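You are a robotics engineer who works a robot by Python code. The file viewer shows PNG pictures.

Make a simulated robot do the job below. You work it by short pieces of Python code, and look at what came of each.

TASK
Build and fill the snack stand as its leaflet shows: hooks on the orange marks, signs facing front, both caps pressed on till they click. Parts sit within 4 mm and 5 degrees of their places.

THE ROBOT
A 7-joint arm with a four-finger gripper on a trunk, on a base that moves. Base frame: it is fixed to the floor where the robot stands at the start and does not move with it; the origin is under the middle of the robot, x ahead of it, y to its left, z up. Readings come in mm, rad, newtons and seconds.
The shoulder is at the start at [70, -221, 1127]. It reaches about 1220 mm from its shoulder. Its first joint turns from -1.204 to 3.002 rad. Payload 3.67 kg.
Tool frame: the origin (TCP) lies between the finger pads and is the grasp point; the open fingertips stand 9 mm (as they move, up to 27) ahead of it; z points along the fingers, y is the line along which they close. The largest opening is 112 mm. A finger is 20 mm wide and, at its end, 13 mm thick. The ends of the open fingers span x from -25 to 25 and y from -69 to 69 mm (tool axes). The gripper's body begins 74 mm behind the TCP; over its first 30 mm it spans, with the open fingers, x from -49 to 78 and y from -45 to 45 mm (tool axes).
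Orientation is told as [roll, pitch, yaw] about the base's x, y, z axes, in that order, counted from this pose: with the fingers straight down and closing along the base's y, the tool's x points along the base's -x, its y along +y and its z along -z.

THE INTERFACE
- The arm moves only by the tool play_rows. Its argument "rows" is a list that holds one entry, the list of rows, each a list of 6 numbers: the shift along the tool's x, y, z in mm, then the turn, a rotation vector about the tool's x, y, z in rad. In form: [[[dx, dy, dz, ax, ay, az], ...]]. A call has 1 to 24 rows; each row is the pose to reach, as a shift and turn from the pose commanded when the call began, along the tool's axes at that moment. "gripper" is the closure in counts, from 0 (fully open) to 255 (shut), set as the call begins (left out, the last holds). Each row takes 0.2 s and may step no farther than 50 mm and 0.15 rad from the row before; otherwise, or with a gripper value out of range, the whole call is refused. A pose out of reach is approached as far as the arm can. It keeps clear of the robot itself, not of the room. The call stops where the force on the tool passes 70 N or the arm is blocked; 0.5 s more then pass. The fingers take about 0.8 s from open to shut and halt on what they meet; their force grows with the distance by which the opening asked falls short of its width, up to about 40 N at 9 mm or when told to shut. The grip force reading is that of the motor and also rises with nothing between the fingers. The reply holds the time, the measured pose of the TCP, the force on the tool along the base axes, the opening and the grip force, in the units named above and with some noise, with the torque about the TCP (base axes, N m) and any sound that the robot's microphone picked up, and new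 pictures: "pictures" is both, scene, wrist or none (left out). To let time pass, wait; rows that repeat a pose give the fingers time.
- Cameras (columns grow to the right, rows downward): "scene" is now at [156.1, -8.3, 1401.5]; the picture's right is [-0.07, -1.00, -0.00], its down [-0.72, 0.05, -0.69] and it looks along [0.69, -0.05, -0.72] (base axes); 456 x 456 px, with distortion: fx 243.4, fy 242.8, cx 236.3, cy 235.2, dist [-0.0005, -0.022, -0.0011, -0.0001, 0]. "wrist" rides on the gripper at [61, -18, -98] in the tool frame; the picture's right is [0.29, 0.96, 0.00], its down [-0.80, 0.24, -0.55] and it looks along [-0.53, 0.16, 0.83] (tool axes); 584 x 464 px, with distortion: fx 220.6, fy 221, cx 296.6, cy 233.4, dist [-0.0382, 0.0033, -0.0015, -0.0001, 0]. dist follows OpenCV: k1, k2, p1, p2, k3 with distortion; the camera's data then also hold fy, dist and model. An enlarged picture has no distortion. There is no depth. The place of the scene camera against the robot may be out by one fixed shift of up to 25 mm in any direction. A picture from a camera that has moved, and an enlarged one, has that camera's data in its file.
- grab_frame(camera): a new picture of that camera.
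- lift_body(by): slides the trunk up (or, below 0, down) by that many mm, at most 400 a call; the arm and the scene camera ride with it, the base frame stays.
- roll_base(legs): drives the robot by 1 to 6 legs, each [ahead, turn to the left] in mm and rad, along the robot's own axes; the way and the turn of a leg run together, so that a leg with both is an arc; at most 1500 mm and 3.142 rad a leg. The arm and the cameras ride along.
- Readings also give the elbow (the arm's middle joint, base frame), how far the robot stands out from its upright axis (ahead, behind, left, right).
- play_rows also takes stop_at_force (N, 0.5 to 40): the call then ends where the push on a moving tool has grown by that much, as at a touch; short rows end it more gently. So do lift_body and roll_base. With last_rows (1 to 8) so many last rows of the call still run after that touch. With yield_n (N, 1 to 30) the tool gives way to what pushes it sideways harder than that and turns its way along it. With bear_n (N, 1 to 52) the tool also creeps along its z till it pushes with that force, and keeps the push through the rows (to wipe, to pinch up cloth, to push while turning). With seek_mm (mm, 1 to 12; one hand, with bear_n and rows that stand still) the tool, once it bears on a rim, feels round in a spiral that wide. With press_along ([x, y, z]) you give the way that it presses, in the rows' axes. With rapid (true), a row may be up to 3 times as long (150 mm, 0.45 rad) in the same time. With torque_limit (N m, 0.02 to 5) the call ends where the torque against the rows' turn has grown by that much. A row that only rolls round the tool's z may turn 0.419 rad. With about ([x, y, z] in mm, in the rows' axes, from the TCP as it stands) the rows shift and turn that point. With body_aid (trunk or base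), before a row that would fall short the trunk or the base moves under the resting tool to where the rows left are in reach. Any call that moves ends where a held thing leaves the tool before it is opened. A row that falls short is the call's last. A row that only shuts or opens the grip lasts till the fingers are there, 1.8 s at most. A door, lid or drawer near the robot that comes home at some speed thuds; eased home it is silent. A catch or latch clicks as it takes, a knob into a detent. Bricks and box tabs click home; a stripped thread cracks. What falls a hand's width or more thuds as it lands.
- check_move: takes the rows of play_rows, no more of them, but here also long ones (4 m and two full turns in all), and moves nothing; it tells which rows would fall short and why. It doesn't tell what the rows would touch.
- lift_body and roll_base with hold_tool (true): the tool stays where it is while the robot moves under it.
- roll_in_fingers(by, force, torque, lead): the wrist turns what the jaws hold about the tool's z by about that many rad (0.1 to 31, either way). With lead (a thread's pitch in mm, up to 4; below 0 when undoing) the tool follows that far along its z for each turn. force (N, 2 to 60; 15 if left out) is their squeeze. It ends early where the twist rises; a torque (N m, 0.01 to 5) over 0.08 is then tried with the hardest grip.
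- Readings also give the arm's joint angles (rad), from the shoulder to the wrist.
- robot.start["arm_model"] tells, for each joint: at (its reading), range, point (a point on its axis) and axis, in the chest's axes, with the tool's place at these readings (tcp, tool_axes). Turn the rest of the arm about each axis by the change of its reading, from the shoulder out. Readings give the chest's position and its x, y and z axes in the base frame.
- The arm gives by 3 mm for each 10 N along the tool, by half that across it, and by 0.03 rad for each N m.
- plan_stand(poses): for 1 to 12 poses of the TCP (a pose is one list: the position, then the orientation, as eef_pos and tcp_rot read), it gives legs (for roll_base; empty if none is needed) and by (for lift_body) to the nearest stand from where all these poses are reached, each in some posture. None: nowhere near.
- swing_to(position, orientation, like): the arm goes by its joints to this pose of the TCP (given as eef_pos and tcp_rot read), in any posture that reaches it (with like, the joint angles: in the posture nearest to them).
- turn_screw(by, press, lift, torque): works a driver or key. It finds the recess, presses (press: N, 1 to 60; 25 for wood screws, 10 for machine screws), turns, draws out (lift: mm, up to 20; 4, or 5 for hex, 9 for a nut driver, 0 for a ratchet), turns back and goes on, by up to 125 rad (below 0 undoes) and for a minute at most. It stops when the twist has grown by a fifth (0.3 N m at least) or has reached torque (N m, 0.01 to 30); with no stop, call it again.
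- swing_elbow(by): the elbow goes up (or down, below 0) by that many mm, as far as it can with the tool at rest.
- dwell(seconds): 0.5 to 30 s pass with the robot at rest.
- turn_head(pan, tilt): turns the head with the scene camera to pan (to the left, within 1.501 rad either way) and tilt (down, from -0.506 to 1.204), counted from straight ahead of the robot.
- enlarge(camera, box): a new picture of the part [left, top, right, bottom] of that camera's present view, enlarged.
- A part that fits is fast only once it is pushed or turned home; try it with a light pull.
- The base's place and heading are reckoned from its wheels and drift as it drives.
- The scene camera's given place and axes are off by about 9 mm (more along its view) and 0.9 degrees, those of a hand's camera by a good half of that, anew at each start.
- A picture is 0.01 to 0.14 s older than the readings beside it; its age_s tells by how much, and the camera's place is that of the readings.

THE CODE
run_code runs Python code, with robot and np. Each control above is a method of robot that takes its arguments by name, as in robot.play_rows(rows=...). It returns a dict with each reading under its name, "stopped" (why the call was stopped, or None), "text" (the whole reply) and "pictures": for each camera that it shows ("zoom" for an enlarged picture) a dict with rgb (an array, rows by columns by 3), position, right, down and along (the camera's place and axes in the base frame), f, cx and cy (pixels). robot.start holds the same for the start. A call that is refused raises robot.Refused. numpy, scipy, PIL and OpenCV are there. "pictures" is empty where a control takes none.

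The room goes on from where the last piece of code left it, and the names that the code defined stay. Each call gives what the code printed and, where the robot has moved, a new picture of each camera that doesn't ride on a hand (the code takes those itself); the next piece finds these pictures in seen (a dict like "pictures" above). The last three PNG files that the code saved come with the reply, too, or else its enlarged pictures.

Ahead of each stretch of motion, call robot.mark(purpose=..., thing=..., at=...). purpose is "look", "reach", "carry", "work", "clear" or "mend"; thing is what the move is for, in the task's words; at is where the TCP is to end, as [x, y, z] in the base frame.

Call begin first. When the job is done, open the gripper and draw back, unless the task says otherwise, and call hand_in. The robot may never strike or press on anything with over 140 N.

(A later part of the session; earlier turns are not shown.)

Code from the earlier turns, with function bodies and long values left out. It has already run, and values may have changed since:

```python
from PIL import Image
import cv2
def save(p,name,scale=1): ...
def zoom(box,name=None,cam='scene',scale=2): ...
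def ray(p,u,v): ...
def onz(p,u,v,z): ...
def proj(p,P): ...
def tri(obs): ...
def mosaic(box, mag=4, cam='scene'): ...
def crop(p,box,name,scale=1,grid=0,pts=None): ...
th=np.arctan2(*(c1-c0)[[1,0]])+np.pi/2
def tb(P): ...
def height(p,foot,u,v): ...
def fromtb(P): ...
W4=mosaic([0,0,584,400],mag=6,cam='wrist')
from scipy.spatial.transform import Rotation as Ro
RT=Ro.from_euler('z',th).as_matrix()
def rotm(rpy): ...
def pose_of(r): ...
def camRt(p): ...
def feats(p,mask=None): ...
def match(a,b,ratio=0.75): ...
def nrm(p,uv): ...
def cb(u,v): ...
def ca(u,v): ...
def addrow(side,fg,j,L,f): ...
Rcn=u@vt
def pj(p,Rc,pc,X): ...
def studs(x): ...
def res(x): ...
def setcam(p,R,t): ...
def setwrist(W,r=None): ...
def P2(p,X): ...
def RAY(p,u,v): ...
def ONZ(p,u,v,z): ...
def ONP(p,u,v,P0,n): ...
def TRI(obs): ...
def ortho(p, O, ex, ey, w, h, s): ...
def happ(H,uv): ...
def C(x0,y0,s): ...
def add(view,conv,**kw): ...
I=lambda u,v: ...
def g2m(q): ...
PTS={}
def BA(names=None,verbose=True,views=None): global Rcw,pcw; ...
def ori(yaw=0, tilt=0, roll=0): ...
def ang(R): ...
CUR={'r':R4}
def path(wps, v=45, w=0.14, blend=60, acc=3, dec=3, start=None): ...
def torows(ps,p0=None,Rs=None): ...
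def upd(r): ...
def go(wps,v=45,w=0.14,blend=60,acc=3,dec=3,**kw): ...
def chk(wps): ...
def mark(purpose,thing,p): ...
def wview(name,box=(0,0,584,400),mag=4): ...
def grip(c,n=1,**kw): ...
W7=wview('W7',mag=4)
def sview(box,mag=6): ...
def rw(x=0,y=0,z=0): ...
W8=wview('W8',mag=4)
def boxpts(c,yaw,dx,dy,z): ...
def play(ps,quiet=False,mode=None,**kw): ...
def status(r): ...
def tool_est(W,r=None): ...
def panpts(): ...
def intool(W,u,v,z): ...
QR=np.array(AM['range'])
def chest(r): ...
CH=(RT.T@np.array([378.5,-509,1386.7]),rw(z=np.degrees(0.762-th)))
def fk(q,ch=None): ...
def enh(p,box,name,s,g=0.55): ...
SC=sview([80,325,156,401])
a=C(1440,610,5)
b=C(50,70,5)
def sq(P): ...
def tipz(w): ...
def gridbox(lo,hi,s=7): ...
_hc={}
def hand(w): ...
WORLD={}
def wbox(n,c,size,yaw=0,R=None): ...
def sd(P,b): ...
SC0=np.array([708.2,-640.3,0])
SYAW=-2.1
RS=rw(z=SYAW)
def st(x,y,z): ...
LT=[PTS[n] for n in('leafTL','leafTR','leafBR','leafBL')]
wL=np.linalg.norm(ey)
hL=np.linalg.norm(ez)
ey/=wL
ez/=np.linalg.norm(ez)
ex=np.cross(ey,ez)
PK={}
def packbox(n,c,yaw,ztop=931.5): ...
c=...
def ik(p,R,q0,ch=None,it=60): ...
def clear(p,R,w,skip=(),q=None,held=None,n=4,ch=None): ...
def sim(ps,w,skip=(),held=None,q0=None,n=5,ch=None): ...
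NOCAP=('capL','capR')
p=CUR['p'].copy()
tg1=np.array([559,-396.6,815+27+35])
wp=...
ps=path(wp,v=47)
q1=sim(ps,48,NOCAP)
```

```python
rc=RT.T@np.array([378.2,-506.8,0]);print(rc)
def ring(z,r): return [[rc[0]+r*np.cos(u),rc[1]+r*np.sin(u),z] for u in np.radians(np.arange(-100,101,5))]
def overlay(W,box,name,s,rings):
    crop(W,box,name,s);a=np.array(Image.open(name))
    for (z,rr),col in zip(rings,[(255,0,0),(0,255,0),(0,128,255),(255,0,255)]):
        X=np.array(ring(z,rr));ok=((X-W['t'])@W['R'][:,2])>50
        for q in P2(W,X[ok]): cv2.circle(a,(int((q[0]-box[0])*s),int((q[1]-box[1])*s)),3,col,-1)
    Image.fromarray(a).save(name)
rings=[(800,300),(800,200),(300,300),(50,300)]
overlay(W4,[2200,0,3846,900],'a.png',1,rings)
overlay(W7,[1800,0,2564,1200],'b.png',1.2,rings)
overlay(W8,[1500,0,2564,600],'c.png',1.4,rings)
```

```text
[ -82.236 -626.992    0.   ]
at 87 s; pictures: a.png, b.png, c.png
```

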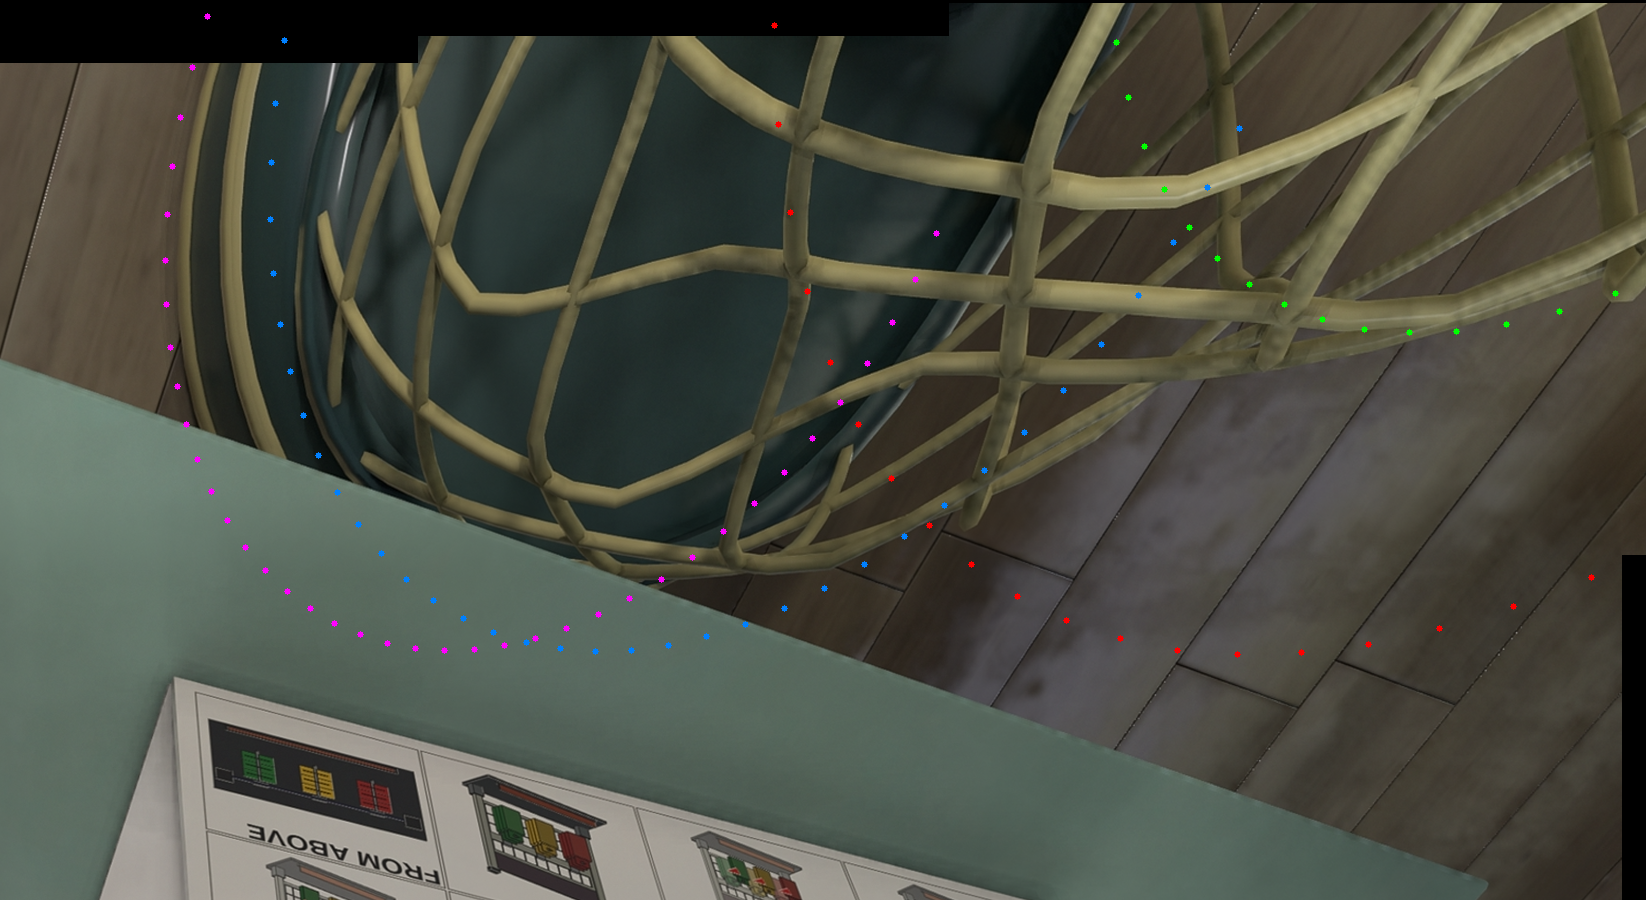

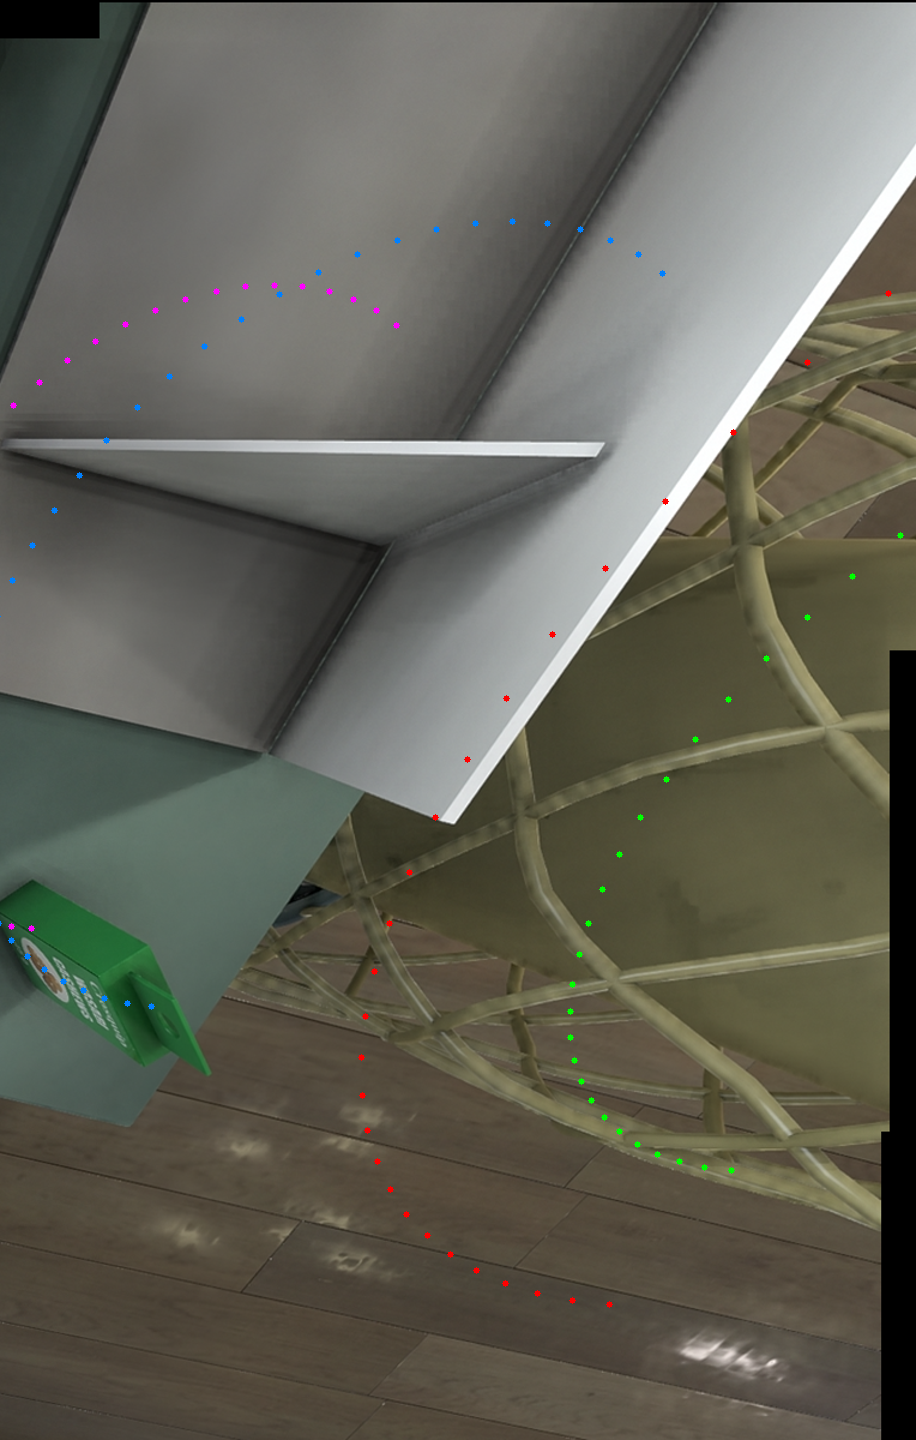

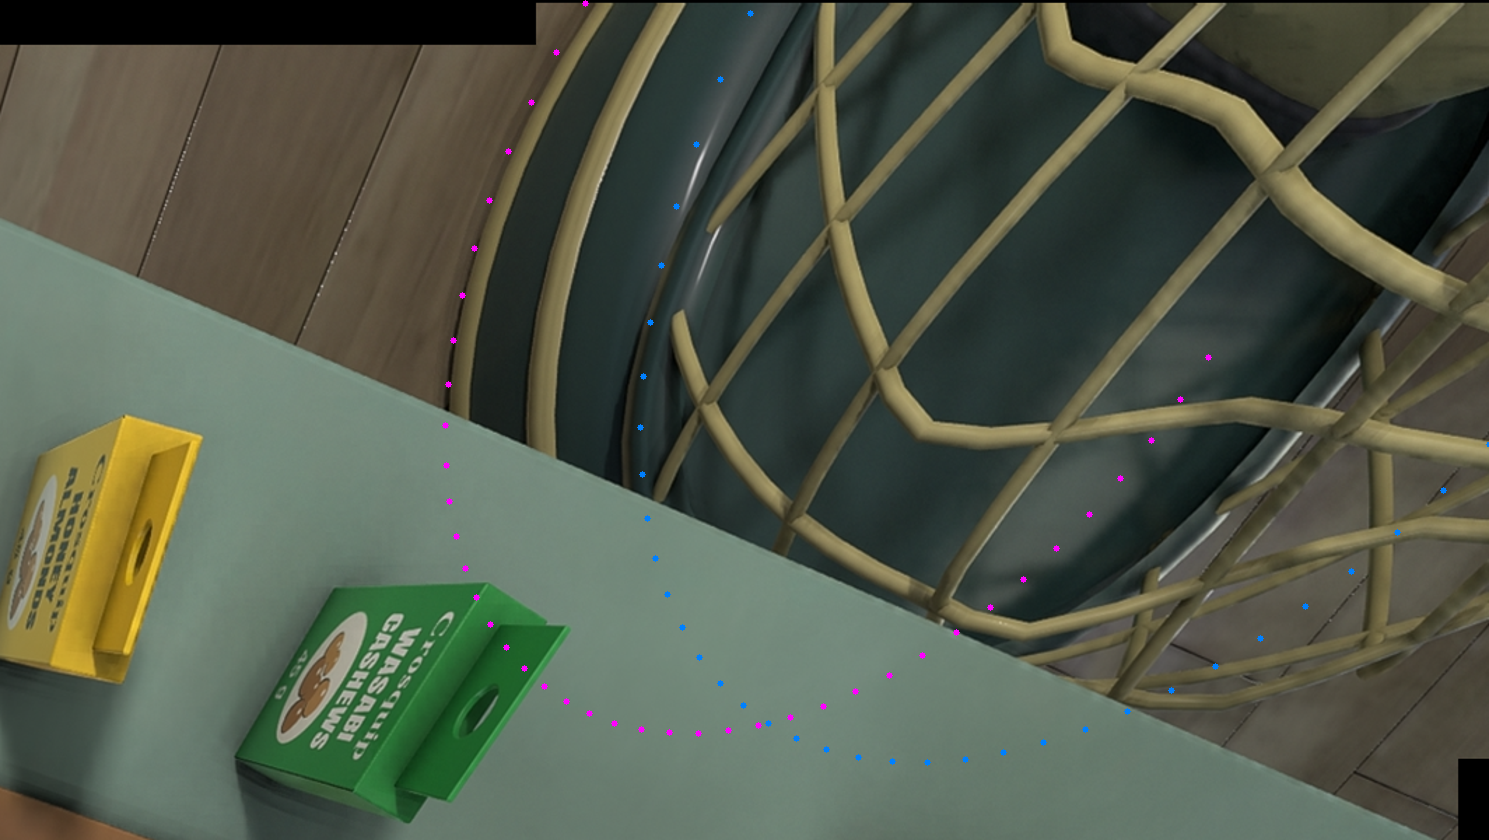

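```python
def ikup(p,R,q0,ch=None,n=40):
    q,e=ik(p,R,q0,ch)
    def cost(q): return -fk(q,ch)[2][3][2]+1e4*max(0,-0.22-q[1])**2+1e4*max(0,q[0]-2.9)**2
    step=0.15
    for k in range(n):
        fp,fR,P,A=fk(q,ch);J=np.vstack([np.cross(A,fp-P).T,300*A.T]);nv=np.linalg.svd(J)[2][-1]
        c0=cost(q);moved=False
        for s in(1,-1):
            q2,e2=ik(p,R,q+s*step*nv,ch,15)
            if e2<max(e,0.3) and cost(q2)<c0-0.01: q,e,moved=q2,e2,True;break
        if not moved:
            step/=2
            if step<0.02: break
    return q,e
def stance(ahead,turn):
    h0=0.762-th;c=CH[0].copy()
    if abs(turn)>1e-6: Rr=ahead/turn;c[:2]+=Rr*np.array([np.sin(h0+turn)-np.sin(h0),np.cos(h0)-np.cos(h0+turn)])
    else: c[:2]+=ahead*np.array([np.cos(h0),np.sin(h0)])
    return c,rw(z=np.degrees(h0+turn))
def packgrasp(n,flip,al,d,dz=-20):
    c,y=PK[n];y=y+180*flip;y=(y+180)%360-180
    return np.array([c[0],c[1],901.5+dz])-d*(rw(z=y)@[1,0,0]),ori(y,al),y
def seed(p,R,ch):
    best=None
    for q7 in(-2.3,-1,0,1,2.3):
        q,e=ik(p,R,[2.3,0,0,1.6,0,-0.7,q7],ch)
        if best is None or e+abs(q[6])*0.05<best[1]+abs(best[0][6])*0.05: best=(q,e)
    return best[0]
for ah,tn in((0,0),(60,0.5),(70,0.7)):
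    ch=stance(ah,tn);print('stance',ah,tn,ch[0].round(0))
    for nm,p,R,w,sk in [('cap2',np.array([460.7,-488.6,830]),ori(5.3),44,('table',))]+[(f'{n} f{f} a{al} d{d}',*packgrasp(n,f,al,d)[:2],68,(n,n+'t')) for n,f,al,d in(('r1',1,12,8),('r1',1,5,8),('r1',0,0,5),('y1',1,12,5),('y1',1,5,5),('g1',0,12,20),('g1',1,12,8),('g2',0,12,20),('g2',1,12,20))]:
        q,e=ikup(p,R,seed(p,R,ch),ch);print('  ',nm,'e%.0f'%e,q.round(2),clear(p,R,w,sk,q,n=3,ch=ch))
```

```text
stance 0 0 [ -84. -629. 1387.]
   cap2 e0 [ 1.81 -0.23  0.55  1.78 -1.48 -0.49  1.72] [(-3.1, 'forearm', 'leaflet'), (9.9, 'body', 'leaflet'), (11.5, 'cam', 'leaflet')]
   r1 f1 a12 d8 e25 [ 1.32 -0.36  1.01  0.25 -1.14 -1.44 -2.99] [(-47.7, 'forearm', 'grid'), (-39.5, 'forearm', 'postL'), (-37.1, 'forearm', 'capL')]
   r1 f1 a5 d8 e0 [ 1.39 -0.25  1.    0.52 -1.16 -1.25 -2.93] [(-39.2, 'forearm', 'grid'), (-27.0, 'forearm', 'capL'), (-24.1, 'forearm', 'postL')]
   r1 f0 a0 d5 e0 [ 1.55 -0.23  0.68  0.77 -0.86 -0.98  0.27] [(-30.5, 'forearm', 'capL'), (-30.0, 'forearm', 'grid'), (-26.5, 'forearm', 'postL')]
   y1 f1 a12 d5 e0 [ 1.7  -0.21  0.04  0.92  0.18 -0.92 -2.41] [(-3.2, 'knuckle', 'wall'), (3.8, 'finger', 'wall'), (6.1, 'cam', 'glass')]
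   y1 f1 a5 d5 e0 [ 1.74 -0.22  0.07  1.01  0.05 -0.79 -2.31] [(-1.2, 'knuckle', 'wall'), (5.2, 'forearm', 'grid'), (5.4, 'finger', 'wall')]
   g1 f0 a12 d20 e0 [ 1.85  0.04 -0.02  1.33  0.37 -0.38 -1.  ] [(21.8, 'finger', 'wall'), (22.2, 'cam', 'y2t'), (24.0, 'knuckle', 'wall')]
   g1 f1 a12 d8 e0 [ 1.71 -0.04 -0.    0.95 -0.13 -0.94  2.65] [(-7.9, 'knuckle', 'wall'), (-1.2, 'finger', 'wall'), (4.5, 'forearm', 'capR')]
   g2 f0 a12 d20 e0 [ 1.87 -0.24  0.65  2.09  0.9   0.55 -1.46] [(25.8, 'knuckle', 'leaflet'), (28.5, 'body', 'leaflet'), (34.5, 'finger', 'leaflet')]
   g2 f1 a12 d20 e0 [ 1.76 -0.24  0.79  1.79 -1.31 -0.86 -2.34] [(52.9, 'finger', 'table'), (74.3, 'knuckle', 'leaflet'), (77.4, 'body', 'leaflet')]
stance 60 0.5 [ -26. -615. 1387.]
   cap2 e0 [ 1.92 -0.22  0.09  2.14  0.03  0.22  0.6 ] [(9.4, 'forearm', 'leaflet'), (9.9, 'body', 'leaflet'), (11.5, 'cam', 'leaflet')]
   r1 f1 a12 d8 e0 [ 1.83 -0.06 -0.12  1.27  0.18 -0.78  2.99] [(-2.1, 'knuckle', 'wall'), (4.6, 'finger', 'wall'), (11.5, 'cam', 'sill')]
   r1 f1 a5 d8 e0 [ 1.87 -0.04 -0.08  1.37  0.17 -0.59  2.99] [(0.9, 'knuckle', 'wall'), (6.4, 'finger', 'wall'), (7.5, 'forearm', 'capL')]
   r1 f0 a0 d5 e0 [ 1.91  0.02 -0.    1.47 -0.01 -0.43 -0.03] [(-10.4, 'forearm', 'capL'), (-5.4, 'forearm', 'postL'), (6.5, 'cam', 'postL')]
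   y1 f1 a12 d5 e0 [ 1.94  0.32 -0.11  1.53  0.27 -0.55 -2.59] [(-3.2, 'knuckle', 'wall'), (3.8, 'finger', 'wall'), (6.1, 'cam', 'glass')]
   y1 f1 a5 d5 e0 [ 1.96  0.29 -0.11  1.59  0.15 -0.42 -2.45] [(-1.2, 'knuckle', 'wall'), (5.4, 'finger', 'wall'), (15.6, 'cam', 'glass')]
   g1 f0 a12 d20 e0 [ 2.07  0.61 -0.31  1.75  1.12 -0.17 -1.89] [(21.8, 'finger', 'wall'), (22.2, 'cam', 'y2t'), (24.0, 'knuckle', 'wall')]
   g1 f1 a12 d8 e0 [ 1.97  0.52 -0.21  1.51 -0.24 -0.58  2.67] [(-7.9, 'knuckle', 'wall'), (-1.2, 'finger', 'wall'), (12.4, 'cam', 'sill')]
   g2 f0 a12 d20 e0 [ 1.95 -0.23  0.29  2.38  0.24  0.66 -0.39] [(25.8, 'knuckle', 'leaflet'), (28.5, 'body', 'leaflet'), (34.5, 'finger', 'leaflet')]
   g2 f1 a12 d20 e0 [ 2.01 -0.23  0.34  2.14 -1.25 -0.25 -1.99] [(52.9, 'finger', 'table'), (74.3, 'knuckle', 'leaflet'), (77.4, 'body', 'leaflet')]
stance 70 0.7 [ -19. -606. 1387.]
   cap2 e0 [ 1.89 -0.02  0.    2.24 -0.01  0.35  0.62] [(9.4, 'forearm', 'leaflet'), (9.9, 'body', 'leaflet'), (11.5, 'cam', 'leaflet')]
   r1 f1 a12 d8 e0 [ 1.9   0.35  0.06  1.44 -0.31 -0.68 -2.99] [(-2.1, 'knuckle', 'wall'), (4.6, 'finger', 'wall'), (11.5, 'cam', 'sill')]
   r1 f1 a5 d8 e0 [ 1.94  0.33  0.01  1.53 -0.29 -0.5  -2.99] [(0.9, 'knuckle', 'wall'), (6.4, 'finger', 'wall'), (22.7, 'forearm', 'capL')]
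   r1 f0 a0 d5 e0 [ 1.96  0.24 -0.1   1.62  0.   -0.33 -0.07] [(-1.3, 'forearm', 'capL'), (3.5, 'forearm', 'postL'), (6.5, 'cam', 'postL')]
   y1 f1 a12 d5 e0 [ 2.02  0.54 -0.25  1.65  0.32 -0.48 -2.7 ] [(-3.2, 'knuckle', 'wall'), (3.8, 'finger', 'wall'), (6.1, 'cam', 'glass')]
   y1 f1 a5 d5 e0 [ 2.03  0.52 -0.24  1.7   0.19 -0.34 -2.55] [(-1.2, 'knuckle', 'wall'), (5.4, 'finger', 'wall'), (15.6, 'cam', 'glass')]
   g1 f0 a12 d20 e0 [ 2.24  0.85 -0.52  1.81  1.31 -0.16 -2.18] [(21.8, 'finger', 'wall'), (22.2, 'cam', 'y2t'), (24.0, 'knuckle', 'wall')]
   g1 f1 a12 d8 e0 [ 2.09  0.76 -0.37  1.6  -0.3  -0.51  2.67] [(-7.9, 'knuckle', 'wall'), (-1.2, 'finger', 'wall'), (12.4, 'cam', 'sill')]
   g2 f0 a12 d20 e0 [ 1.91 -0.23  0.12  2.48  0.05  0.78 -0.08] [(25.8, 'knuckle', 'leaflet'), (28.5, 'body', 'leaflet'), (34.5, 'finger', 'leaflet')]
   g2 f1 a12 d20 e0 [ 2.02 -0.22  0.15  2.25  0.9   0.06  2.23] [(52.9, 'finger', 'table'), (74.3, 'knuckle', 'leaflet'), (77.4, 'body', 'leaflet')]
at 87 s; pictures: none, as the robot has not moved
```

```python
mark('clear','header sign',CUR['p']+[0,0,60])
r=grip(150)
p=CUR['p'].copy()
wp=[(p+[0,0,55],CUR['R'],25),(np.array([630,-570,1215]),ori(-80),70),(np.array([563,-403,1060]),ori(-45),120),(tg1,ori(-37))]
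ps=path(wp,v=47,acc=2);sim(ps,47,NOCAP)
mark('reach','cap',tg1)
r=play(ps)
W12=wview('W12',mag=4)
crop(W12,[0,0,W12['rgb'].shape[1],W12['rgb'].shape[0]],'a.png',0.6,pts=P2(W12,boxpts([559,-396.6],-37,26,26,815)))
Wz=wview(None,box=(255,140,352,217),mag=6);enh(Wz,[0,0,640,500],'b.png',2.2)
```

```text
t=87.6 p [ 706.5 -639.4 1163.2] ypr [-92.19   0.03  -0.26] F [-1.5 -0.4  0.5] T [-0.02  0.01 -0.02] w 45.8 gf 0.1 stop: None {'mean force': [-0.01, 0.14, 0.17]}
14 rows; ik err 0.5 q [ 1.88 -0.39  0.51  1.48 -0.8  -0.53  1.89] [(18.7, 'finger', 'grid', 0), (43.6, 'finger', 'base', 13), (47.1, 'knuckle', 'grid', 0), (50.2, 'finger', 'table', 13), (52.6, 'knuckle', 'postL', 5)]
t=91.0 p [ 557.2 -394.5  875.3] ypr [-37.21  -0.04   0.02] F [-0.1 -0.6  0.8] T [-0.01  0.02  0.05] w 45.8 gf 0.1 stop: None {}
at 91 s; pictures: scene, a.png, b.png
```

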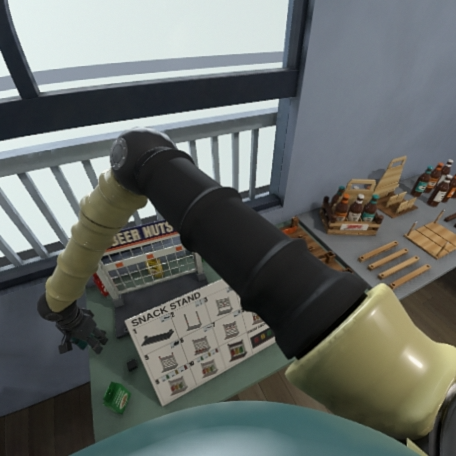

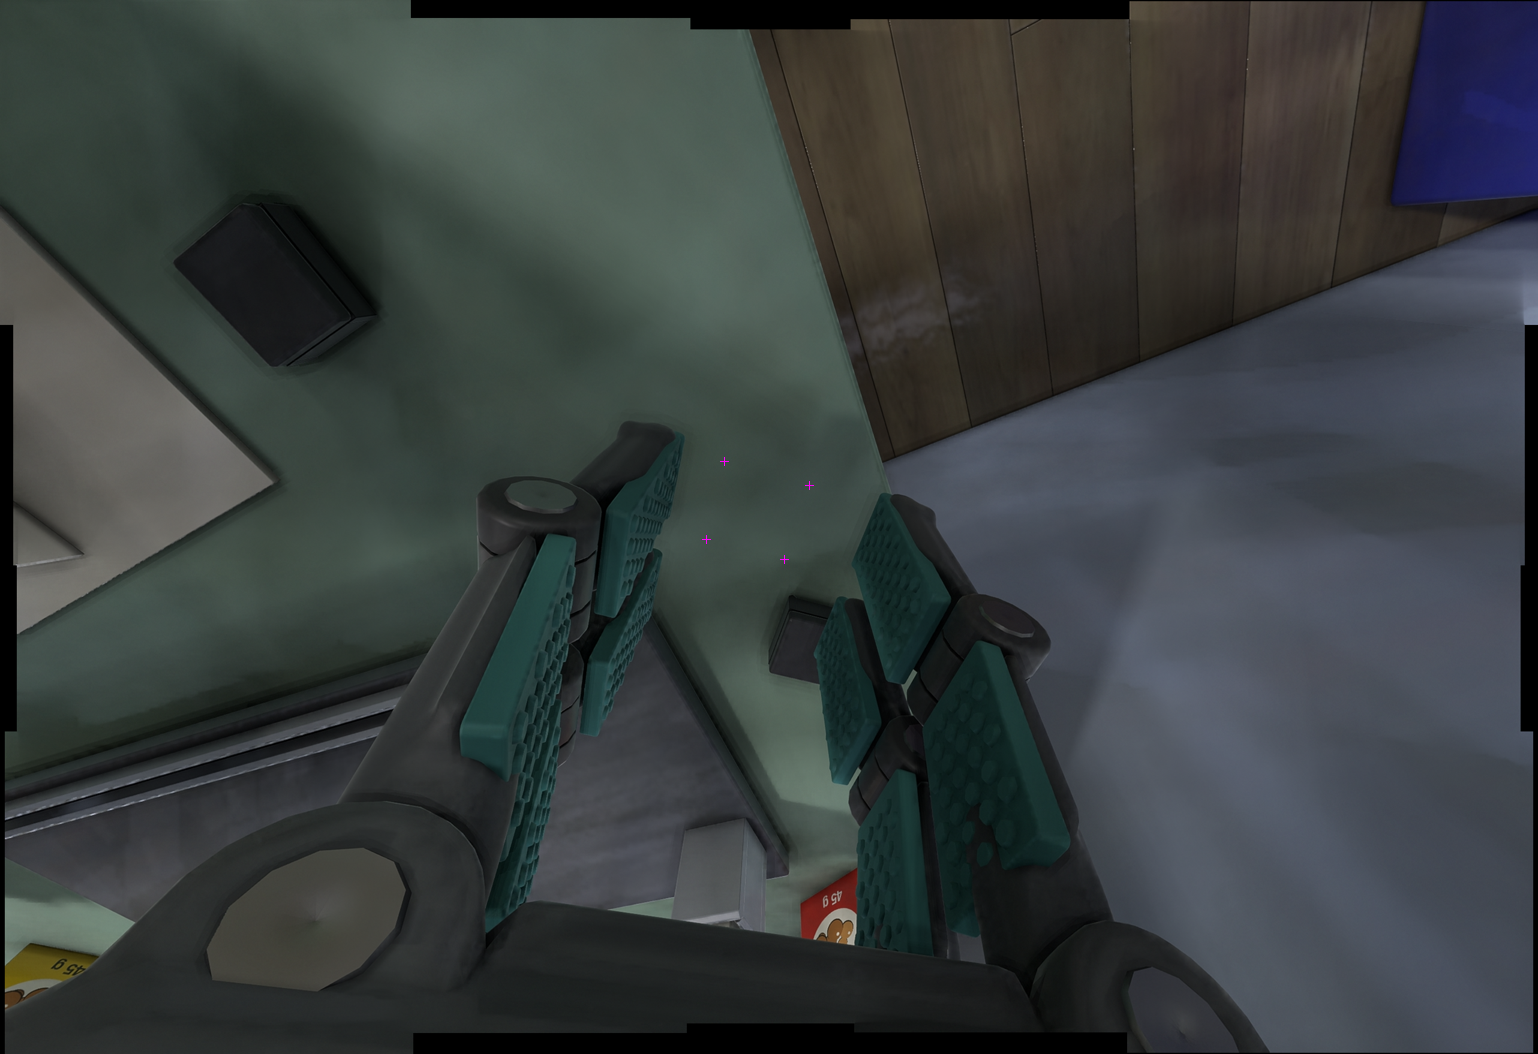

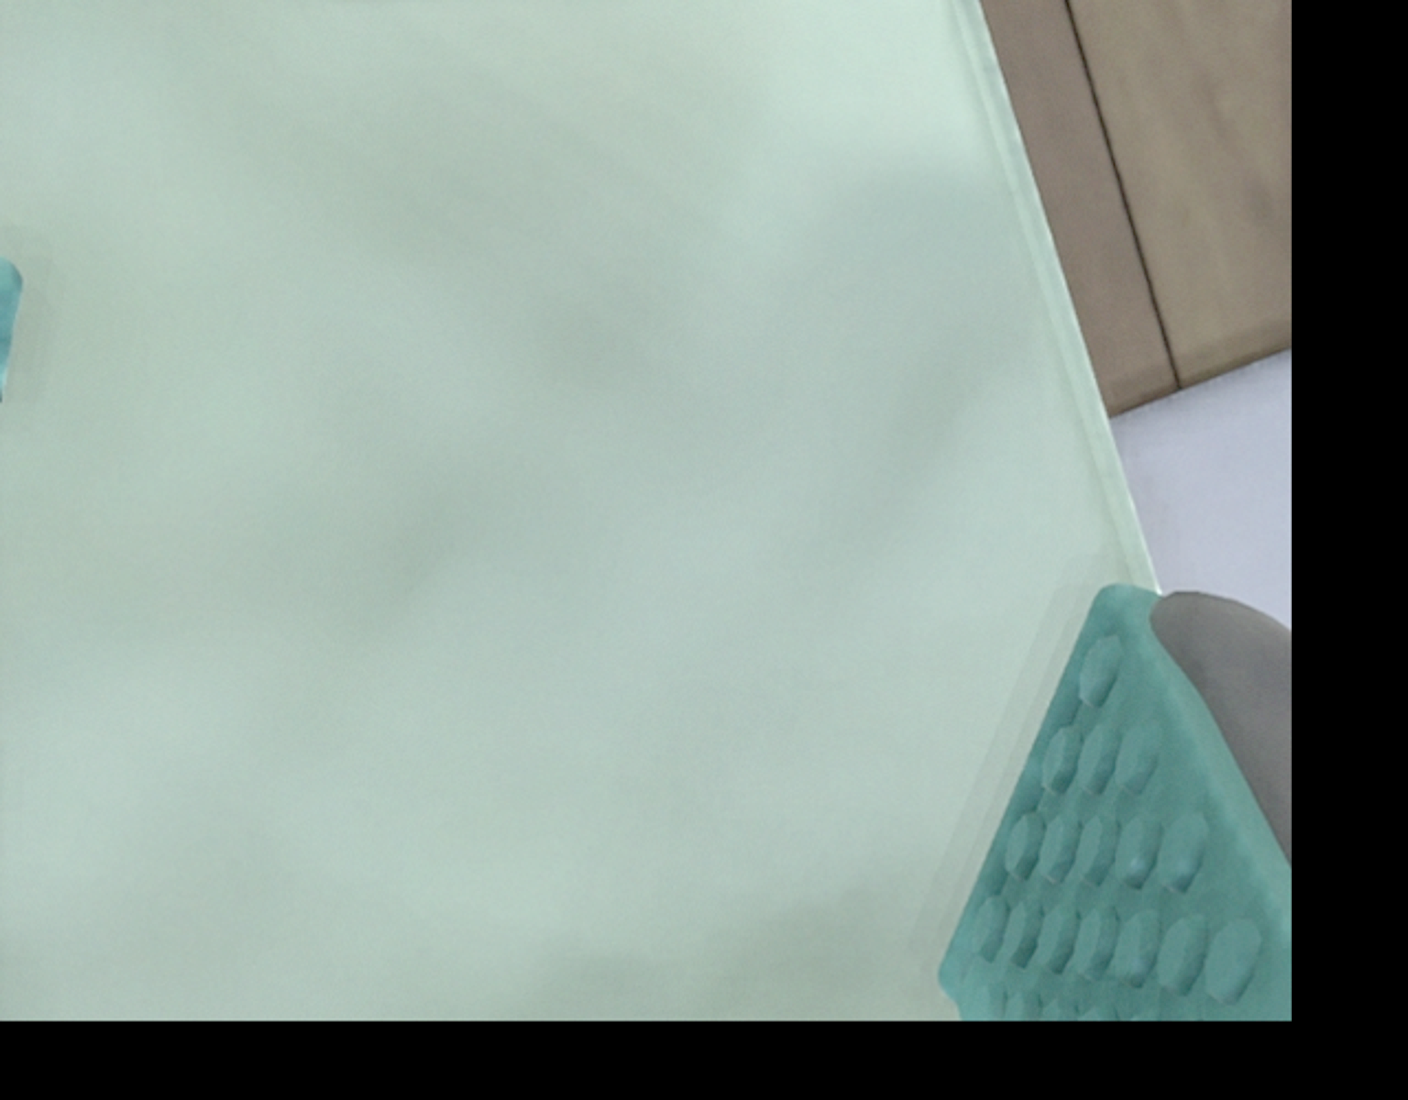

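```python
print(r['text'])
crop(W12,[0,0,W12['rgb'].shape[1],W12['rgb'].shape[0]],'a.png',0.6,pts=P2(W12,boxpts([460.7,-488.6],5.3,26,26,815)+[PTS[n] for n in('baseFL','baseBL','sockL','r1b')]))
print([ONZ(W12,u/.6,v/.6,815).round(1) for u,v in ((790,611),(769,671))])
S=sview([50,290,150,420]);enh(S,[0,0,S['rgb'].shape[1],S['rgb'].shape[0]],'b.png',1.8,0.8)
enh(W12,[1230,950,1450,1180],'c.png',4)
```

```text
clock: 91.0
eef_pos: [674.0, 105.7, 875.3]
tcp_rot: [0.002, 0.002, 0.123]
wrist_force: [0.3, -0.5, 0.8]
wrist_torque: [-0.02, 0.01, 0.05]
gripper_width: 45.8
grasp_force: 0.1
joint angles: [1.772, -0.257, 0.677, 1.48, -1.14, -0.682, 2.077]
elbow: [832.5, -169.5, 1460.6]
joints allow a turn about the tool's z of: [1.047, -5.061]
trunk travel left (down, up): [-834.0, 6.0]
robot x, y, heading: [378.2, -506.8, 0.763]
stands out: [689.0, 280.0, 302.0, 303.0]
chest position: [379.4, -509.5, 1389.0]
chest axes: [[0.7235, 0.6903, -0.0001], [-0.6903, 0.7235, 0.0001], [0.0001, 0.0, 1.0]]
head pan, tilt: [-0.422, 0.749]
[array([ 596.9, -399.4,  815. ]), array([ 619.3, -416. ,  815. ])]
at 91 s; pictures: a.png, b.png, c.png
```

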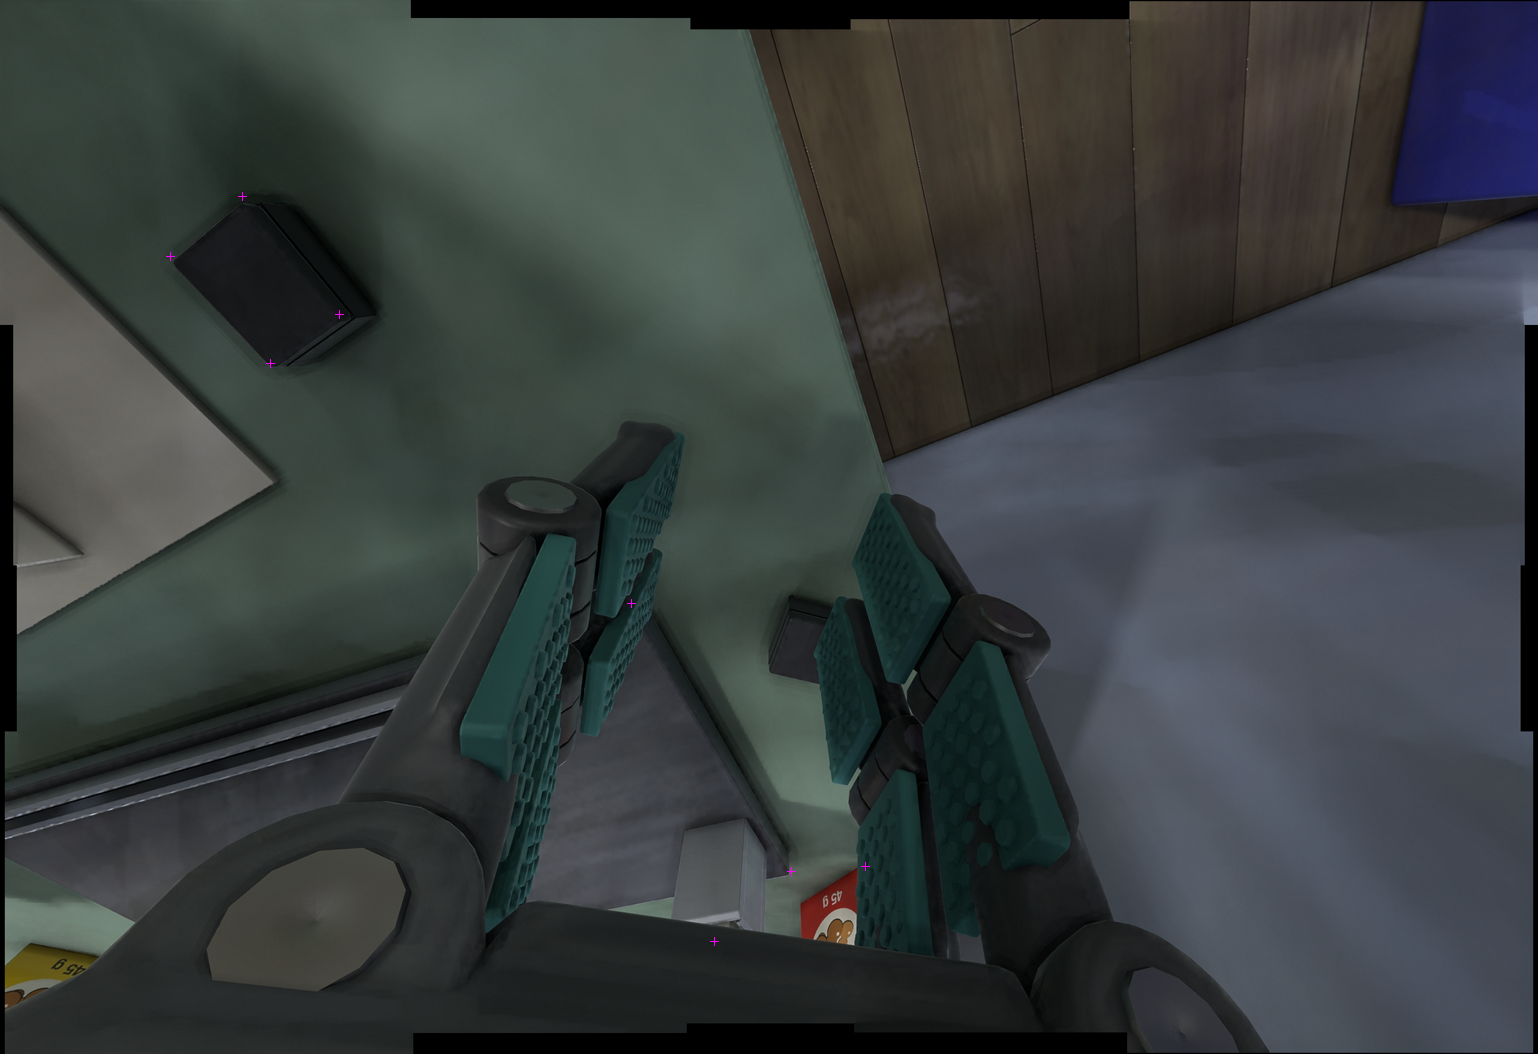

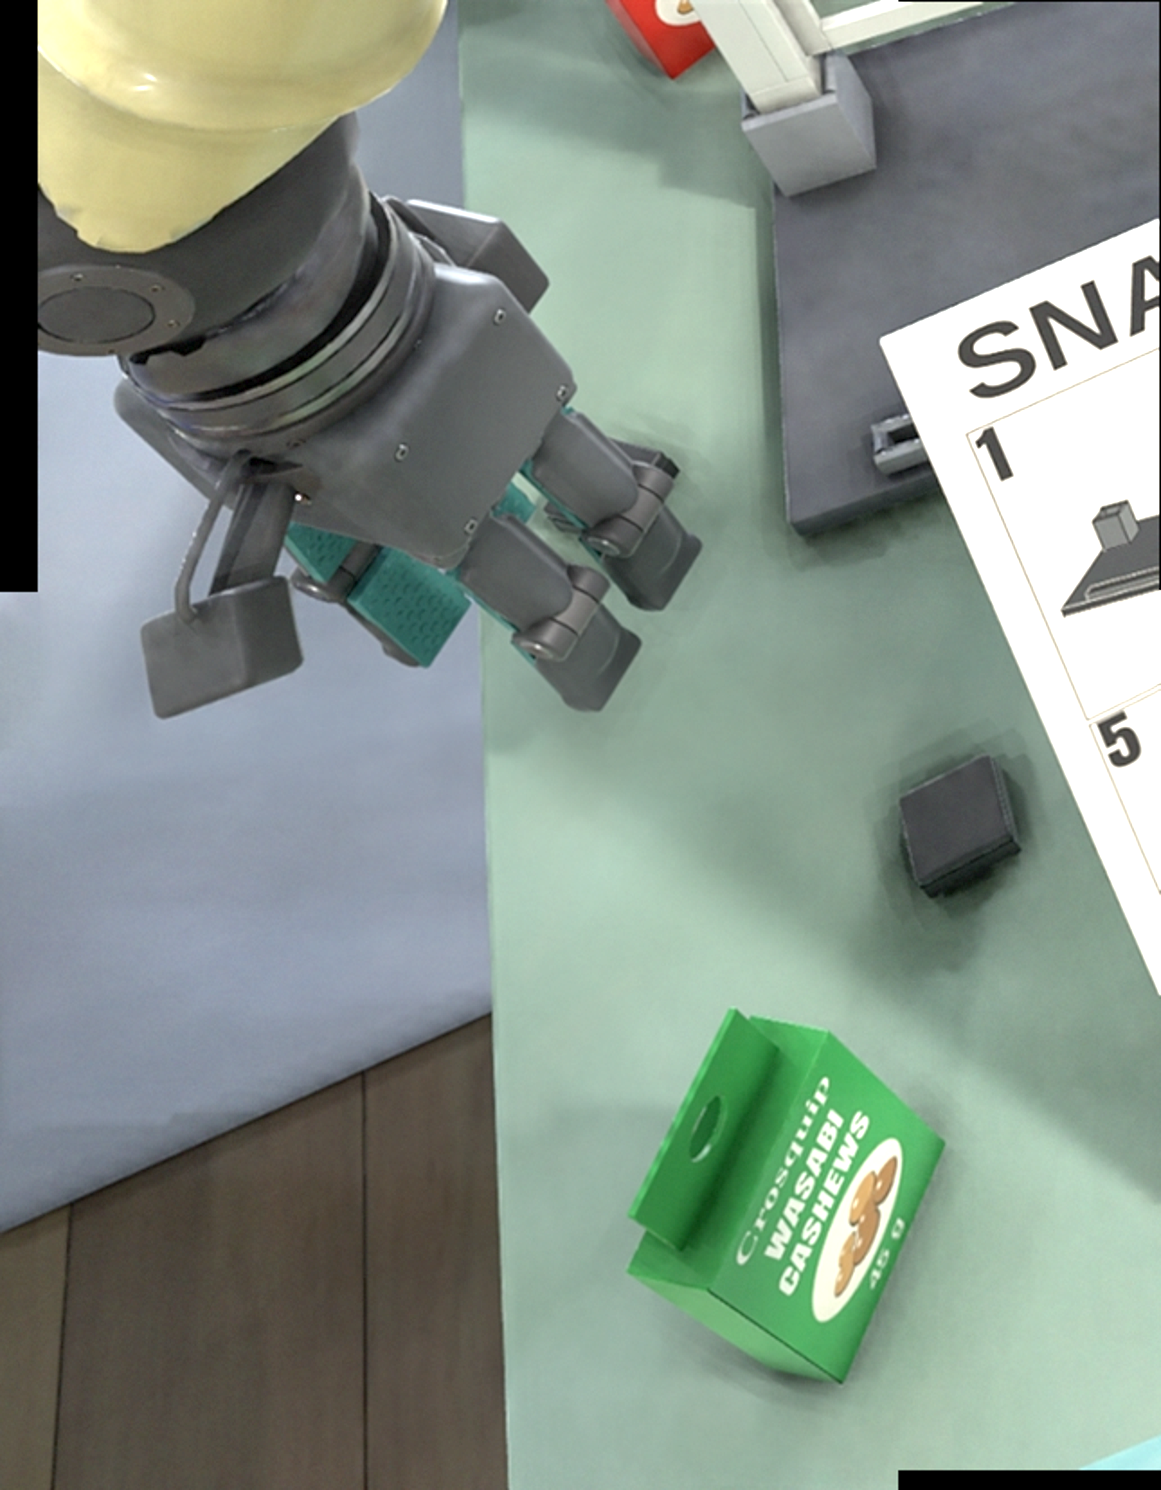

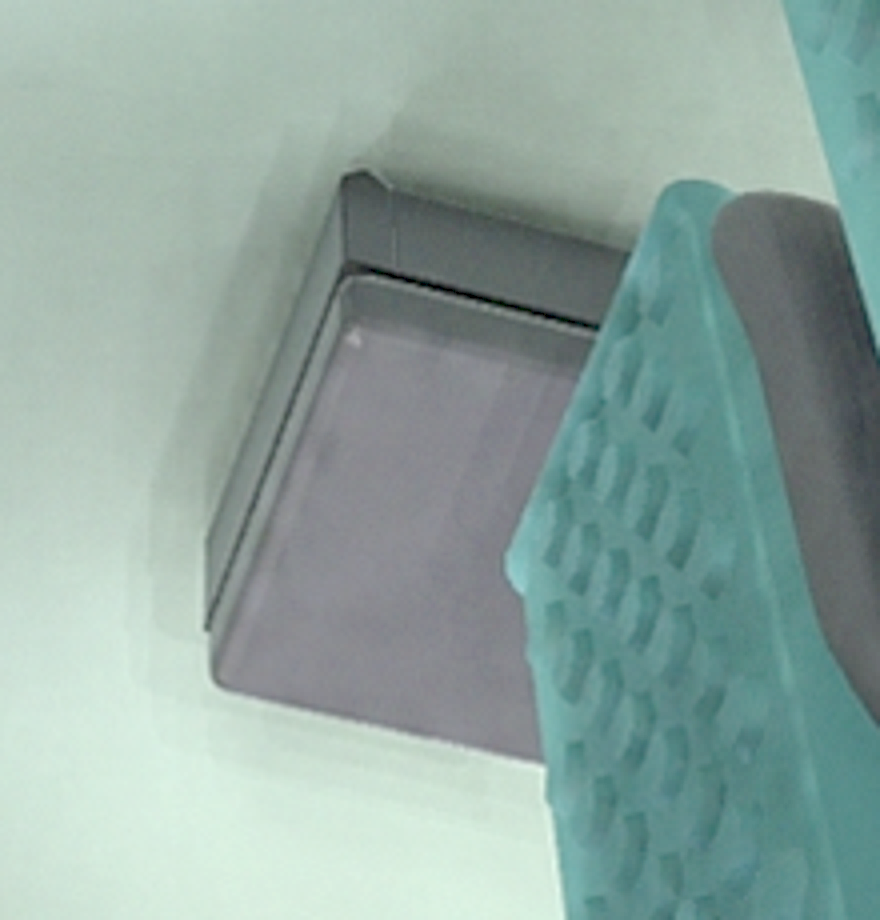

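```python
c=C(1230,950,4)
A_=ONZ(W12,*c(347,335),815);B_=ONZ(W12,*c(217,692),815);C_=ONZ(W12,*c(543,767),815);D_=ONZ(W12,*c(343,178),801);E_=ONZ(W12,*c(628,252),801)
print(A_,B_,C_,D_,E_)
u=(B_-A_);print(np.linalg.norm(u),np.degrees(np.arctan2(u[1],u[0])),np.degrees(np.arctan2(*(C_-B_)[[1,0]]))-90,np.degrees(np.arctan2(*(E_-D_)[[1,0]]))-90)
cy=-37;c1=(A_+B_)/2+rw(z=cy)@[0,13,0];print(c1)
for Rg in (ori(-37),ori(53)): print(clear(np.array([c1[0],c1[1],830]),Rg,46,NOCAP+('table',),ik(np.array([c1[0],c1[1],830]),Rg,np.array(r['joint angles']))[0]))
```

```text
[ 600.388 -400.76   815.   ] [ 620.691 -416.03   815.   ] [ 632.551 -400.614  815.   ] [ 599.451 -400.399  801.   ] [ 609.795 -387.044  801.   ]
25.40442432441143 -36.946229184013944 -37.571208658663615 -37.758030360688224
[ 618.363 -398.013  815.   ]
[(6.0, 'finger', 'base'), (29.9, 'knuckle', 'base'), (55.2, 'forearm', 'postL'), (58.9, 'body', 'postL')]
[(8.7, 'finger', 'base'), (30.4, 'knuckle', 'base'), (52.8, 'forearm', 'postL'), (57.2, 'knuckle', 'sockL')]
at 91 s; pictures: none, as the robot has not moved
```

```python
def cnt(w): return int(round((111.8-w)/0.4378))
tg=np.array([618.0,-398.0,853]);Rg=ori(-37.2)
mark('reach','cap',tg-[0,0,23])
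r=go([(tg+[-12,0,16],Rg,20),(tg,Rg)],v=25,acc=2,dec=2,gripper=cnt(40))
Wz=wview(None,box=(245,170,342,247),mag=6);enh(Wz,[0,0,584,464],'b.png',2.5)
```

```text
t=92.5 p [ 619.6 -397.   854.1] ypr [-37.25  -0.04   0.01] F [ 0.2 -0.1 -0.7] T [-0.    0.03 -0.01] w 40.0 gf 0.1 stop: None {}
at 92 s; pictures: scene, b.png
```

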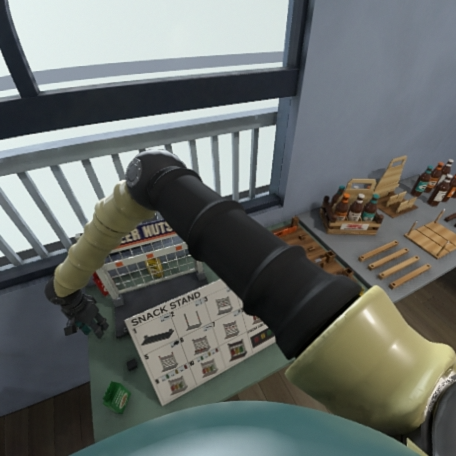

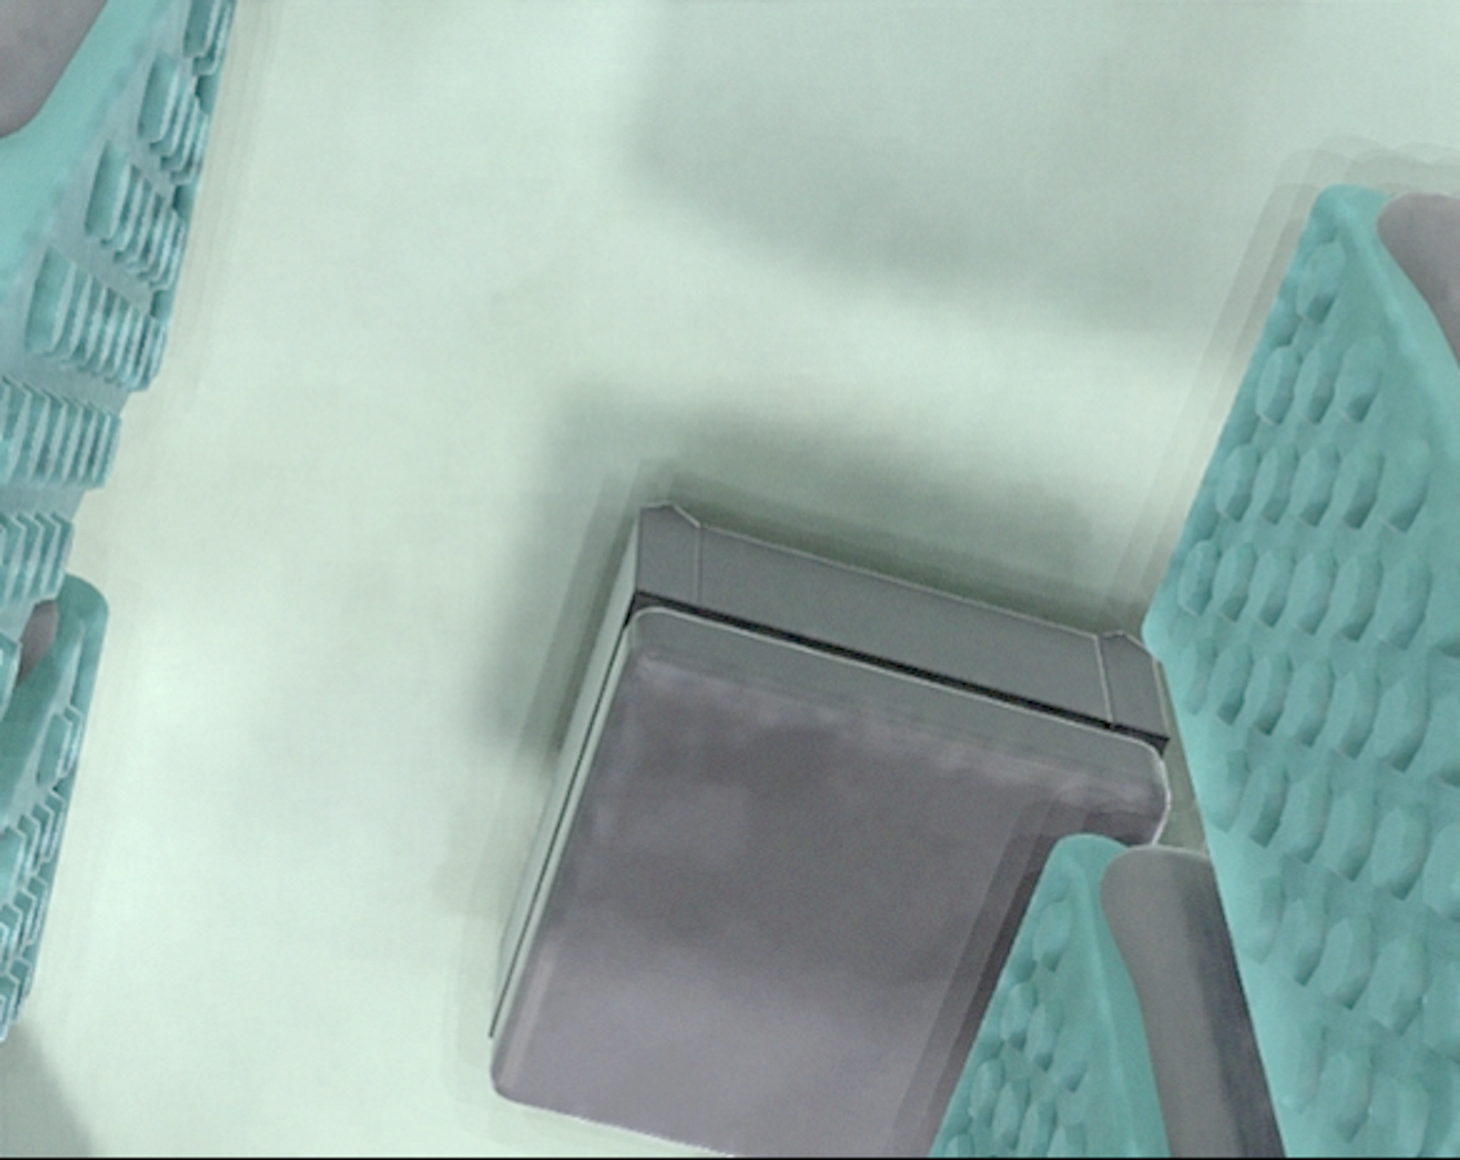

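```python
c=C(0,0,2.5)
print(TRI([(Wz,*c(636,592)),(W12,*C(1230,950,4)(346,262))]),TRI([(Wz,*c(490,1036)),(W12,*C(1230,950,4)(206,631))]))
for z in (808,810,812):
    Q=np.array([ONZ(Wz,*c(*u),z) for u in ((636,592),(1169,738),(490,1036))]);print(z,(Q[1]+Q[2])/2,np.linalg.norm(Q[1]-Q[0]),np.linalg.norm(Q[2]-Q[0]),np.degrees(np.arctan2(*(Q[2]-Q[0])[[1,0]])),np.degrees(np.arctan2(*(Q[1]-Q[0])[[1,0]]))-90)
n_=rw(z=-37)@[1,0,0];Q0_=ONZ(Wz,*c(636,592),810)
print([ONP(Wz,*c(*u),Q0_,n_).round(1) for u in ((641,508),(667,503),(698,525),(1098,636),(1162,664))])
```

```text
(array([ 712.178, -439.588,  628.614]), [1.09, 1.09]) (array([ 763.358, -478.231,  621.864]), [2.61, 2.61])
808 [ 647.056 -398.252  808.   ] 26.7548071205488 26.668331718721955 -38.31797438293718 -37.969384046098014
810 [ 645.85  -397.837  810.   ] 26.369256701291125 26.28402745411905 -38.31797438293703 -37.96938404609808
812 [ 644.643 -397.422  812.   ] 25.98370628203342 25.899723189516006 -38.317974382937294 -37.969384046097865
[array([ 627.4, -400.1,  801.2]), array([ 628.2, -399.1,  799.9]), array([ 629.1, -397.8,  801.4]), array([ 641.5, -381.4,  802.1]), array([ 643.4, -378.9,  803.4])]
at 92 s; pictures: none, as the robot has not moved
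```

```python
r=robot.dwell(seconds=1.0);upd(r);status(r)
Wz2=wview(None,box=(245,170,342,247),mag=6);enh(Wz2,[0,0,584,464],'b.png',2.5)
W=wview(None,mag=2);save(W,'a.png')
```

```text
t=93.5 p [ 619.7 -397.   854.2] ypr [-37.25  -0.02   0.09] F [ 0.7 -0.4  0.5] T [-0.01 -0.03 -0.01] w 40.0 gf 0.0 stop: None {'mean force': [0.29, -0.38, -0.01]}
at 93 s; pictures: scene, b.png, a.png
```

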